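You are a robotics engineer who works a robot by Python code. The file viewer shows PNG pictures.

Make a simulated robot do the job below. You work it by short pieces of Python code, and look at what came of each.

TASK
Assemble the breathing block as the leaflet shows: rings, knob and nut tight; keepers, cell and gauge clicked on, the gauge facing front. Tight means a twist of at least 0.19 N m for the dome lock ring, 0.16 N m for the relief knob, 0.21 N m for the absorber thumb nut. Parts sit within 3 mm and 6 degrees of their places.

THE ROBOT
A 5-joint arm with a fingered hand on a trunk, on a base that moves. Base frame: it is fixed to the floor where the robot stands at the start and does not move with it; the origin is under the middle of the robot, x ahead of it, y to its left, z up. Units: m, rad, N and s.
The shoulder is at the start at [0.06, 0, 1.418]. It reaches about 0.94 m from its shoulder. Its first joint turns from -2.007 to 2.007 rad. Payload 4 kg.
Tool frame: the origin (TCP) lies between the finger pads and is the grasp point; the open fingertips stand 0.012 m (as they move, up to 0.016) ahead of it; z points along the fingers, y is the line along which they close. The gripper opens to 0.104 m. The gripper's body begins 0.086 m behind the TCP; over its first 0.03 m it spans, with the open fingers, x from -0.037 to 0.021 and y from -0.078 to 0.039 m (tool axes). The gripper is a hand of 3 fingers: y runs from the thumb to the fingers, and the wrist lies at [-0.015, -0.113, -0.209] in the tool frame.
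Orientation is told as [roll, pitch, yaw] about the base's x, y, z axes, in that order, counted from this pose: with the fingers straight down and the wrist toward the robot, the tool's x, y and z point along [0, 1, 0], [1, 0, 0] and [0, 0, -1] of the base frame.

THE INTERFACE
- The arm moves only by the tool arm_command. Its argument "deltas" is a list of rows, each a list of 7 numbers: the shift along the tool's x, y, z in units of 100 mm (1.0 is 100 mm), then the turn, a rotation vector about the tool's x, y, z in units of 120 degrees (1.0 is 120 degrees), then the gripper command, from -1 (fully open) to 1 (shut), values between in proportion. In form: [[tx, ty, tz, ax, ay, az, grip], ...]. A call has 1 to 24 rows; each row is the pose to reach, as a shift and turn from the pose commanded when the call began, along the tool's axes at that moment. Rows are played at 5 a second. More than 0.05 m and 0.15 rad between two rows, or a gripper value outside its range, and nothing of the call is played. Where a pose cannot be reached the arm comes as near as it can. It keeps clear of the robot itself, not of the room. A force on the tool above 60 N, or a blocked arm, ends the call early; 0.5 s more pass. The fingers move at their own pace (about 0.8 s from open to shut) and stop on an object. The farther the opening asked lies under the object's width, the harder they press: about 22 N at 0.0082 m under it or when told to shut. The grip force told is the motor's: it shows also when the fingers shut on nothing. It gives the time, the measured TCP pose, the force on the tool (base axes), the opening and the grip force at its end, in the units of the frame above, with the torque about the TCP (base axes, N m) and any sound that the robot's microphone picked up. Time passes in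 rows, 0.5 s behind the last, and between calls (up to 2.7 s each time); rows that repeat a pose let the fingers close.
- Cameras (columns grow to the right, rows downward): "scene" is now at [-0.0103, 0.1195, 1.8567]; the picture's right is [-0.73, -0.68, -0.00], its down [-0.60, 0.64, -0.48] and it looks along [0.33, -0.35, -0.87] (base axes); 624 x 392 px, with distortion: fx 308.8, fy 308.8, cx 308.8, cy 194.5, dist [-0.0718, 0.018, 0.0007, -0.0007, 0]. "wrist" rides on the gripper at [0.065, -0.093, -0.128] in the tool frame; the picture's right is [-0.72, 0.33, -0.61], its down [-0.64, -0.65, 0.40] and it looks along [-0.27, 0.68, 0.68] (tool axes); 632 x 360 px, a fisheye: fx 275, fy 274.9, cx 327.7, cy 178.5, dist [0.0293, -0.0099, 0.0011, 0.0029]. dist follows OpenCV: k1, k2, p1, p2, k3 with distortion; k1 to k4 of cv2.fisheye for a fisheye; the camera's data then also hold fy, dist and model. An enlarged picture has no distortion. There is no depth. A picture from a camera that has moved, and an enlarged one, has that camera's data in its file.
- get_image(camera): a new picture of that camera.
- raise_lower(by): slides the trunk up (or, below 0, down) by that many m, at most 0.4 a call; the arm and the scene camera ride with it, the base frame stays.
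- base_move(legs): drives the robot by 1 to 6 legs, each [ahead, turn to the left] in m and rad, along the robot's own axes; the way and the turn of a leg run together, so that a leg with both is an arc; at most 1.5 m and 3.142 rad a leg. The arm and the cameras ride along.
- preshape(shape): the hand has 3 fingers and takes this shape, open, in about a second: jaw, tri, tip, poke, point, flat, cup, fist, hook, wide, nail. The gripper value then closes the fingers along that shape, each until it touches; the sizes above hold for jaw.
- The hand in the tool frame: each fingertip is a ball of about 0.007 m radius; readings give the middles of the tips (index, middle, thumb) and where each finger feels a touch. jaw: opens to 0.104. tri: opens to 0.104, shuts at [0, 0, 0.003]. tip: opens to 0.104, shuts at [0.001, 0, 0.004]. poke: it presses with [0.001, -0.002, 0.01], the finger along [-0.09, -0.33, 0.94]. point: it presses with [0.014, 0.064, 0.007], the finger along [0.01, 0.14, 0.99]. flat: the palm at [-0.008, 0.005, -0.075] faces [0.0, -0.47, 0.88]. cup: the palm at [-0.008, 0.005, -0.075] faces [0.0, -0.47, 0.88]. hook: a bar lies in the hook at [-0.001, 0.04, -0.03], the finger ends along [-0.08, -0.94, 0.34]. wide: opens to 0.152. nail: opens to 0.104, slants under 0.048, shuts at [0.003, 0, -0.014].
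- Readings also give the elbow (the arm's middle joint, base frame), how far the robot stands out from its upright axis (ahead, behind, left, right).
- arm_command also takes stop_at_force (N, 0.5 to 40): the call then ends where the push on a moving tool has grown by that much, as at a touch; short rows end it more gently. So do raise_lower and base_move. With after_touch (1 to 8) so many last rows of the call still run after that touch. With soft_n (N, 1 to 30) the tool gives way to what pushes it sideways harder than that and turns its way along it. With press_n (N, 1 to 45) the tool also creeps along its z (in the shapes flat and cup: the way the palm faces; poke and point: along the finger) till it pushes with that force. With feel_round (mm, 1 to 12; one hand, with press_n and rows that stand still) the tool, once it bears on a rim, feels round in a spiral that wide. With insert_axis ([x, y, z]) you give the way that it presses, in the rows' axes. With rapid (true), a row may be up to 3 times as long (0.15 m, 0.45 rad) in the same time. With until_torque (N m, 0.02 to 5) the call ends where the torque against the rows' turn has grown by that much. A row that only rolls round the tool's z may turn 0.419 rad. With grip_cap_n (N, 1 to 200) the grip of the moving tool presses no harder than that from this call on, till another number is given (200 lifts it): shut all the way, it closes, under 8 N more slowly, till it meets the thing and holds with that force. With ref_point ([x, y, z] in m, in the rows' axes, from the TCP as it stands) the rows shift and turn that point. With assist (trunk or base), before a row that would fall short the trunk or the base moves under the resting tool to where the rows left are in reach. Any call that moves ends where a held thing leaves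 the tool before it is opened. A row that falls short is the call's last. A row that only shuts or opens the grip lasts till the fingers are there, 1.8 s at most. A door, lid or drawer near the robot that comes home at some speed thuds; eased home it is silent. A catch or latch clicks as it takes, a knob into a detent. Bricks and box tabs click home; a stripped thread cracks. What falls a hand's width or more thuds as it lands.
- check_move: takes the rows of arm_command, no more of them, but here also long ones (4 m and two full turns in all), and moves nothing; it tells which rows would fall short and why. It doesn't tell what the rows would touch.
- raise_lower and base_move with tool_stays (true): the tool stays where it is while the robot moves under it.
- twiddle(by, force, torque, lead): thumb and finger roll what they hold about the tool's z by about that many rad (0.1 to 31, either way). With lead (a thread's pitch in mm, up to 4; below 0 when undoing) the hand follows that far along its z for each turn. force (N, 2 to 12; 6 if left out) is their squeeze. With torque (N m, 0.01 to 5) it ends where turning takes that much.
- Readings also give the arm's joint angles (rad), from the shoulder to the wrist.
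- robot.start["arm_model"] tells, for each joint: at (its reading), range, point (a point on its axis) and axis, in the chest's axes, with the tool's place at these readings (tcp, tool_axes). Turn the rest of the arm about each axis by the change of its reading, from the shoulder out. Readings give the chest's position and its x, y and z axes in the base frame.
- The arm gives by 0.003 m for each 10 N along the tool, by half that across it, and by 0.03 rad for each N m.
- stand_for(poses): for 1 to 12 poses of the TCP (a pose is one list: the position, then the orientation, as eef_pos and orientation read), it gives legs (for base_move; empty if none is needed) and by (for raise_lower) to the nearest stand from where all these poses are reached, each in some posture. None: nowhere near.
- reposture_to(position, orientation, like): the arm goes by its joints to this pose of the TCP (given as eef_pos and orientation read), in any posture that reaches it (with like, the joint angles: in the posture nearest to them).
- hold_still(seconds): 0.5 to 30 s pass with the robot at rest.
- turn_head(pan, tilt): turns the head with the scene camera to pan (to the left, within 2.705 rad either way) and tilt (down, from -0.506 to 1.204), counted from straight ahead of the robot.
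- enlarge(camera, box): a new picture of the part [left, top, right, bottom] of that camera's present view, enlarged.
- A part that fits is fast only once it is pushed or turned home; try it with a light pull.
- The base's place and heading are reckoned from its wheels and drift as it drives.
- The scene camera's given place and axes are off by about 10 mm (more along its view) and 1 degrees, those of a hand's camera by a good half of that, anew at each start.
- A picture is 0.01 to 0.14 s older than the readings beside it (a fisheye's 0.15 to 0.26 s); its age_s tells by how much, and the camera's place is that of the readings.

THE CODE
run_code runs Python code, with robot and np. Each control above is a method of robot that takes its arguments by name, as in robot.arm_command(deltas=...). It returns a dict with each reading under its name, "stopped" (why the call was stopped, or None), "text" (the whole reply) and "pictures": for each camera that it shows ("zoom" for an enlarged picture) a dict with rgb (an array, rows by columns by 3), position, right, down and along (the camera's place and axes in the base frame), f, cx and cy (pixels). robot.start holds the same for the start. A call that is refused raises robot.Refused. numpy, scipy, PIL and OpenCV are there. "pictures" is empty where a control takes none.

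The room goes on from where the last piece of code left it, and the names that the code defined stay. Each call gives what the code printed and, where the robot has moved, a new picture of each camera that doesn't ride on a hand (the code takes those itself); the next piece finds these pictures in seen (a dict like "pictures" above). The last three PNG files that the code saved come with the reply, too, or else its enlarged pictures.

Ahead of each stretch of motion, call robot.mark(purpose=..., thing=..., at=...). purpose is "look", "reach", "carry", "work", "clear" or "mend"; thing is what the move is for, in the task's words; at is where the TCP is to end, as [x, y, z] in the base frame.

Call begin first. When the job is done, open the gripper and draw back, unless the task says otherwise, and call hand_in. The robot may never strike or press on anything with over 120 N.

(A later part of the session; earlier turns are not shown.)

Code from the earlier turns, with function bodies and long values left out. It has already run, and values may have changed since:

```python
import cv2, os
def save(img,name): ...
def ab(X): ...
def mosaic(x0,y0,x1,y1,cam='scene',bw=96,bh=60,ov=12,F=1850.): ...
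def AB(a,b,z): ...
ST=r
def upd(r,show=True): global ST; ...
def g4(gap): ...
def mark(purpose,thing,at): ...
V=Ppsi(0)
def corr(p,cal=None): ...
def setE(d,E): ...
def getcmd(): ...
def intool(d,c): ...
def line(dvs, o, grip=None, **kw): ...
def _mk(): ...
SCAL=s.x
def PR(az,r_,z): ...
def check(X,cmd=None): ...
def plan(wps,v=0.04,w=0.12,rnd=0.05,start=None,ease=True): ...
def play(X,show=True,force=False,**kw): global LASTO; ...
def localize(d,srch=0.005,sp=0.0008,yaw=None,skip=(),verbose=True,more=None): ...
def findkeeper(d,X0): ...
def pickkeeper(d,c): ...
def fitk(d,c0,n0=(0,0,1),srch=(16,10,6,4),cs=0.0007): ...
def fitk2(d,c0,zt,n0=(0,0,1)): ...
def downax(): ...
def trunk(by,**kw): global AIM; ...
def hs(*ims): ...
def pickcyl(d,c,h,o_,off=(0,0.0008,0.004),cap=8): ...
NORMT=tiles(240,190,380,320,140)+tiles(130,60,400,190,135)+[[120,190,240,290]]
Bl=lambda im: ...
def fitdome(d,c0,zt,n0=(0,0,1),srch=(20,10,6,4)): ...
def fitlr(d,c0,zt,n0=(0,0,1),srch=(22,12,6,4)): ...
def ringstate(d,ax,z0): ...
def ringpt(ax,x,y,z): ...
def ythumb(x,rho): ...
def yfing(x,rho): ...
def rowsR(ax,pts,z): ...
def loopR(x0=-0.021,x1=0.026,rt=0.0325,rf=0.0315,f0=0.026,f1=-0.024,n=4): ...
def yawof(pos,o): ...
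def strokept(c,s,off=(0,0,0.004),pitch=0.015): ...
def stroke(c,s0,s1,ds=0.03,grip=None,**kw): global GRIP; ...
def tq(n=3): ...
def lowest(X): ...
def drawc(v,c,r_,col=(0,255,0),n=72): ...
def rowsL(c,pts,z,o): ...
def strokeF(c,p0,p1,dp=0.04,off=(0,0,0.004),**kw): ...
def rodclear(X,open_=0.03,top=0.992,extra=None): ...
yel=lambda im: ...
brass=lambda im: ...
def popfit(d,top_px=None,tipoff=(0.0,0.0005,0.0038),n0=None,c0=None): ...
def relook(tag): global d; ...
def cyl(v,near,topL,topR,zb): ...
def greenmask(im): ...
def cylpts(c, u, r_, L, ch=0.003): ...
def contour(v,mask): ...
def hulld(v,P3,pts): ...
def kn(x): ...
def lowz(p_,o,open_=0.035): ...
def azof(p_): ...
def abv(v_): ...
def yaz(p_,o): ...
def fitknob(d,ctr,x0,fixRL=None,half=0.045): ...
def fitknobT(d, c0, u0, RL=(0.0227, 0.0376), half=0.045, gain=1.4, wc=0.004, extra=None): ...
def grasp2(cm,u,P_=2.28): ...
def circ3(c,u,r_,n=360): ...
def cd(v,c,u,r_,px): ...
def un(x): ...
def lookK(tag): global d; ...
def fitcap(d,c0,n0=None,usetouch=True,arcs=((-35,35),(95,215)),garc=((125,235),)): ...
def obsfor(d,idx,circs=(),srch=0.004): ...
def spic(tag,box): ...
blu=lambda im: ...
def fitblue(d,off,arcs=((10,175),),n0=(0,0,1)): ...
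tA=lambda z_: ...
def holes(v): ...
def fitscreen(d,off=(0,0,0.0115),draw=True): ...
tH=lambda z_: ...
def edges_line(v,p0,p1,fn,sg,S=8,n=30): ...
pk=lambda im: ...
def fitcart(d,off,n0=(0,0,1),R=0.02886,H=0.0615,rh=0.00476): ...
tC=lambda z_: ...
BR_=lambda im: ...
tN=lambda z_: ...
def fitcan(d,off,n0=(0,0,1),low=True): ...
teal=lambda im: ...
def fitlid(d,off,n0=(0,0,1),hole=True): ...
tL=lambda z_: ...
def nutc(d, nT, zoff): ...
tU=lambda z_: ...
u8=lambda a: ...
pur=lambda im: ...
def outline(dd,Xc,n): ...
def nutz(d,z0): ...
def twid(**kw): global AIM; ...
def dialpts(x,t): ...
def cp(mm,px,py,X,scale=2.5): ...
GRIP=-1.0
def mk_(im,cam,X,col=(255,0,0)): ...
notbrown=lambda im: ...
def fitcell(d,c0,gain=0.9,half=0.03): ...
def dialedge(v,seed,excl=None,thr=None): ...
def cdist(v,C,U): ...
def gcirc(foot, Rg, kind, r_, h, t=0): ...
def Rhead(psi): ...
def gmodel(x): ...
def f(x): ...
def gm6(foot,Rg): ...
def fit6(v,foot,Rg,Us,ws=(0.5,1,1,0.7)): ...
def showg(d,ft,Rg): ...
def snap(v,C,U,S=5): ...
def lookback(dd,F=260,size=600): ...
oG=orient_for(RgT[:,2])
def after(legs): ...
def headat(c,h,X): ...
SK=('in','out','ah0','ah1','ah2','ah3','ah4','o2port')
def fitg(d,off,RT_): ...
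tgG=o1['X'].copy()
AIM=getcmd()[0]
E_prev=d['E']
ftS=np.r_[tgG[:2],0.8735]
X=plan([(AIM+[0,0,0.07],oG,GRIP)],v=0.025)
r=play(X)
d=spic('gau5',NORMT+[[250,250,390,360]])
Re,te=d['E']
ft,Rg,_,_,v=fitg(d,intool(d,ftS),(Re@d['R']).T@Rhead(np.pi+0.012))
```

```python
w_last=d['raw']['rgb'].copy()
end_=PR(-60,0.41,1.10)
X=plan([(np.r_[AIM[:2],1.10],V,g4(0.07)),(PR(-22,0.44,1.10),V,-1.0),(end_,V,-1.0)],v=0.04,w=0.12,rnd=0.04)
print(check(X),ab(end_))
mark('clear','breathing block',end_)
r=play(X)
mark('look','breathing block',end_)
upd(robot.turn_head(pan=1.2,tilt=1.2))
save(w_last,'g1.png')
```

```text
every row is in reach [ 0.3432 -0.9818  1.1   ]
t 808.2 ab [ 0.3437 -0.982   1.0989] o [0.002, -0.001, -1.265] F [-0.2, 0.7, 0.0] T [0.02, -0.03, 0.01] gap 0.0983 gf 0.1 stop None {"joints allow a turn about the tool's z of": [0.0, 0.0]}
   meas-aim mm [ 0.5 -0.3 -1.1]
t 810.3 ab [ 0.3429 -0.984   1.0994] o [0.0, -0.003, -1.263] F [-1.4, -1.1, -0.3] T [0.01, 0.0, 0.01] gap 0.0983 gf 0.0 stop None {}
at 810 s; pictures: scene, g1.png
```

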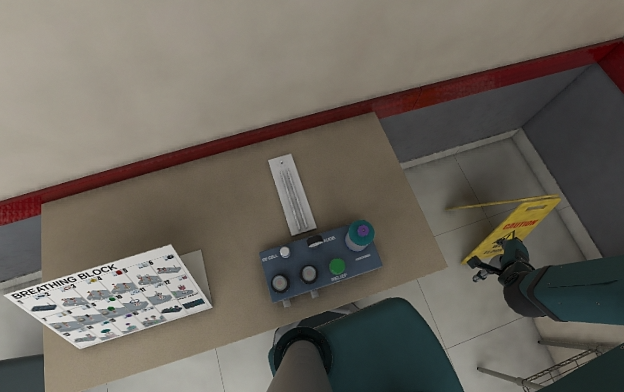

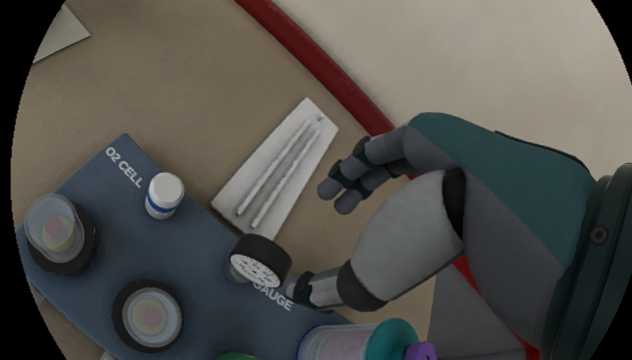

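```python
Zf=mosaic(250,205,395,315)
save(cv2.resize(np.clip(Zf['rgb']*1.35,0,255).astype(np.uint8),None,fx=1.4,fy=1.4,interpolation=cv2.INTER_CUBIC),'final.png')
Zfc=corr(Zf,SCAL);print(Zf['rgb'].shape,ST['finger_gap'])
```

```text
(670, 890, 3) 0.0983
at 810 s; pictures: final.png
```

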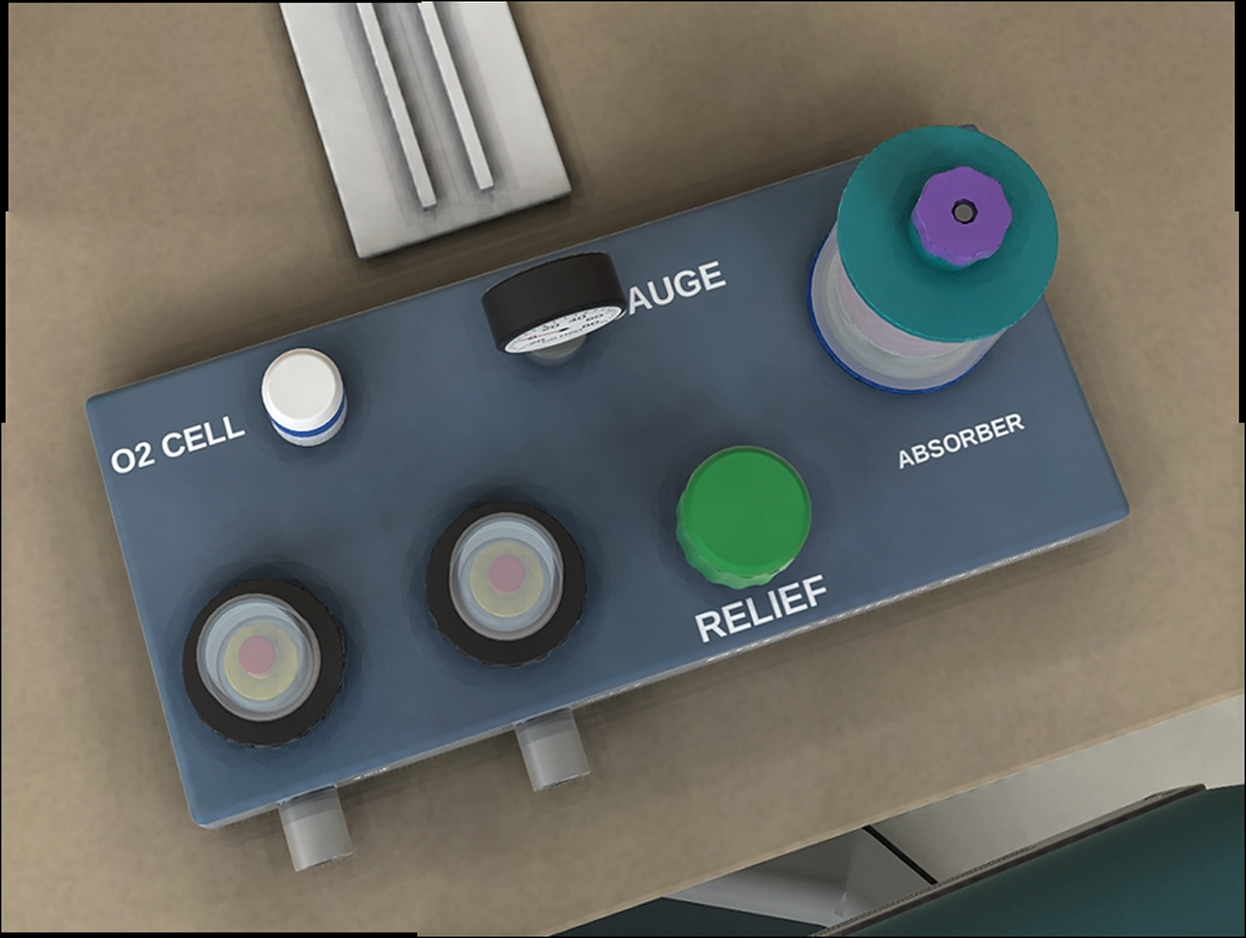

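Request:
hand_in()

```text
Handed in.
```

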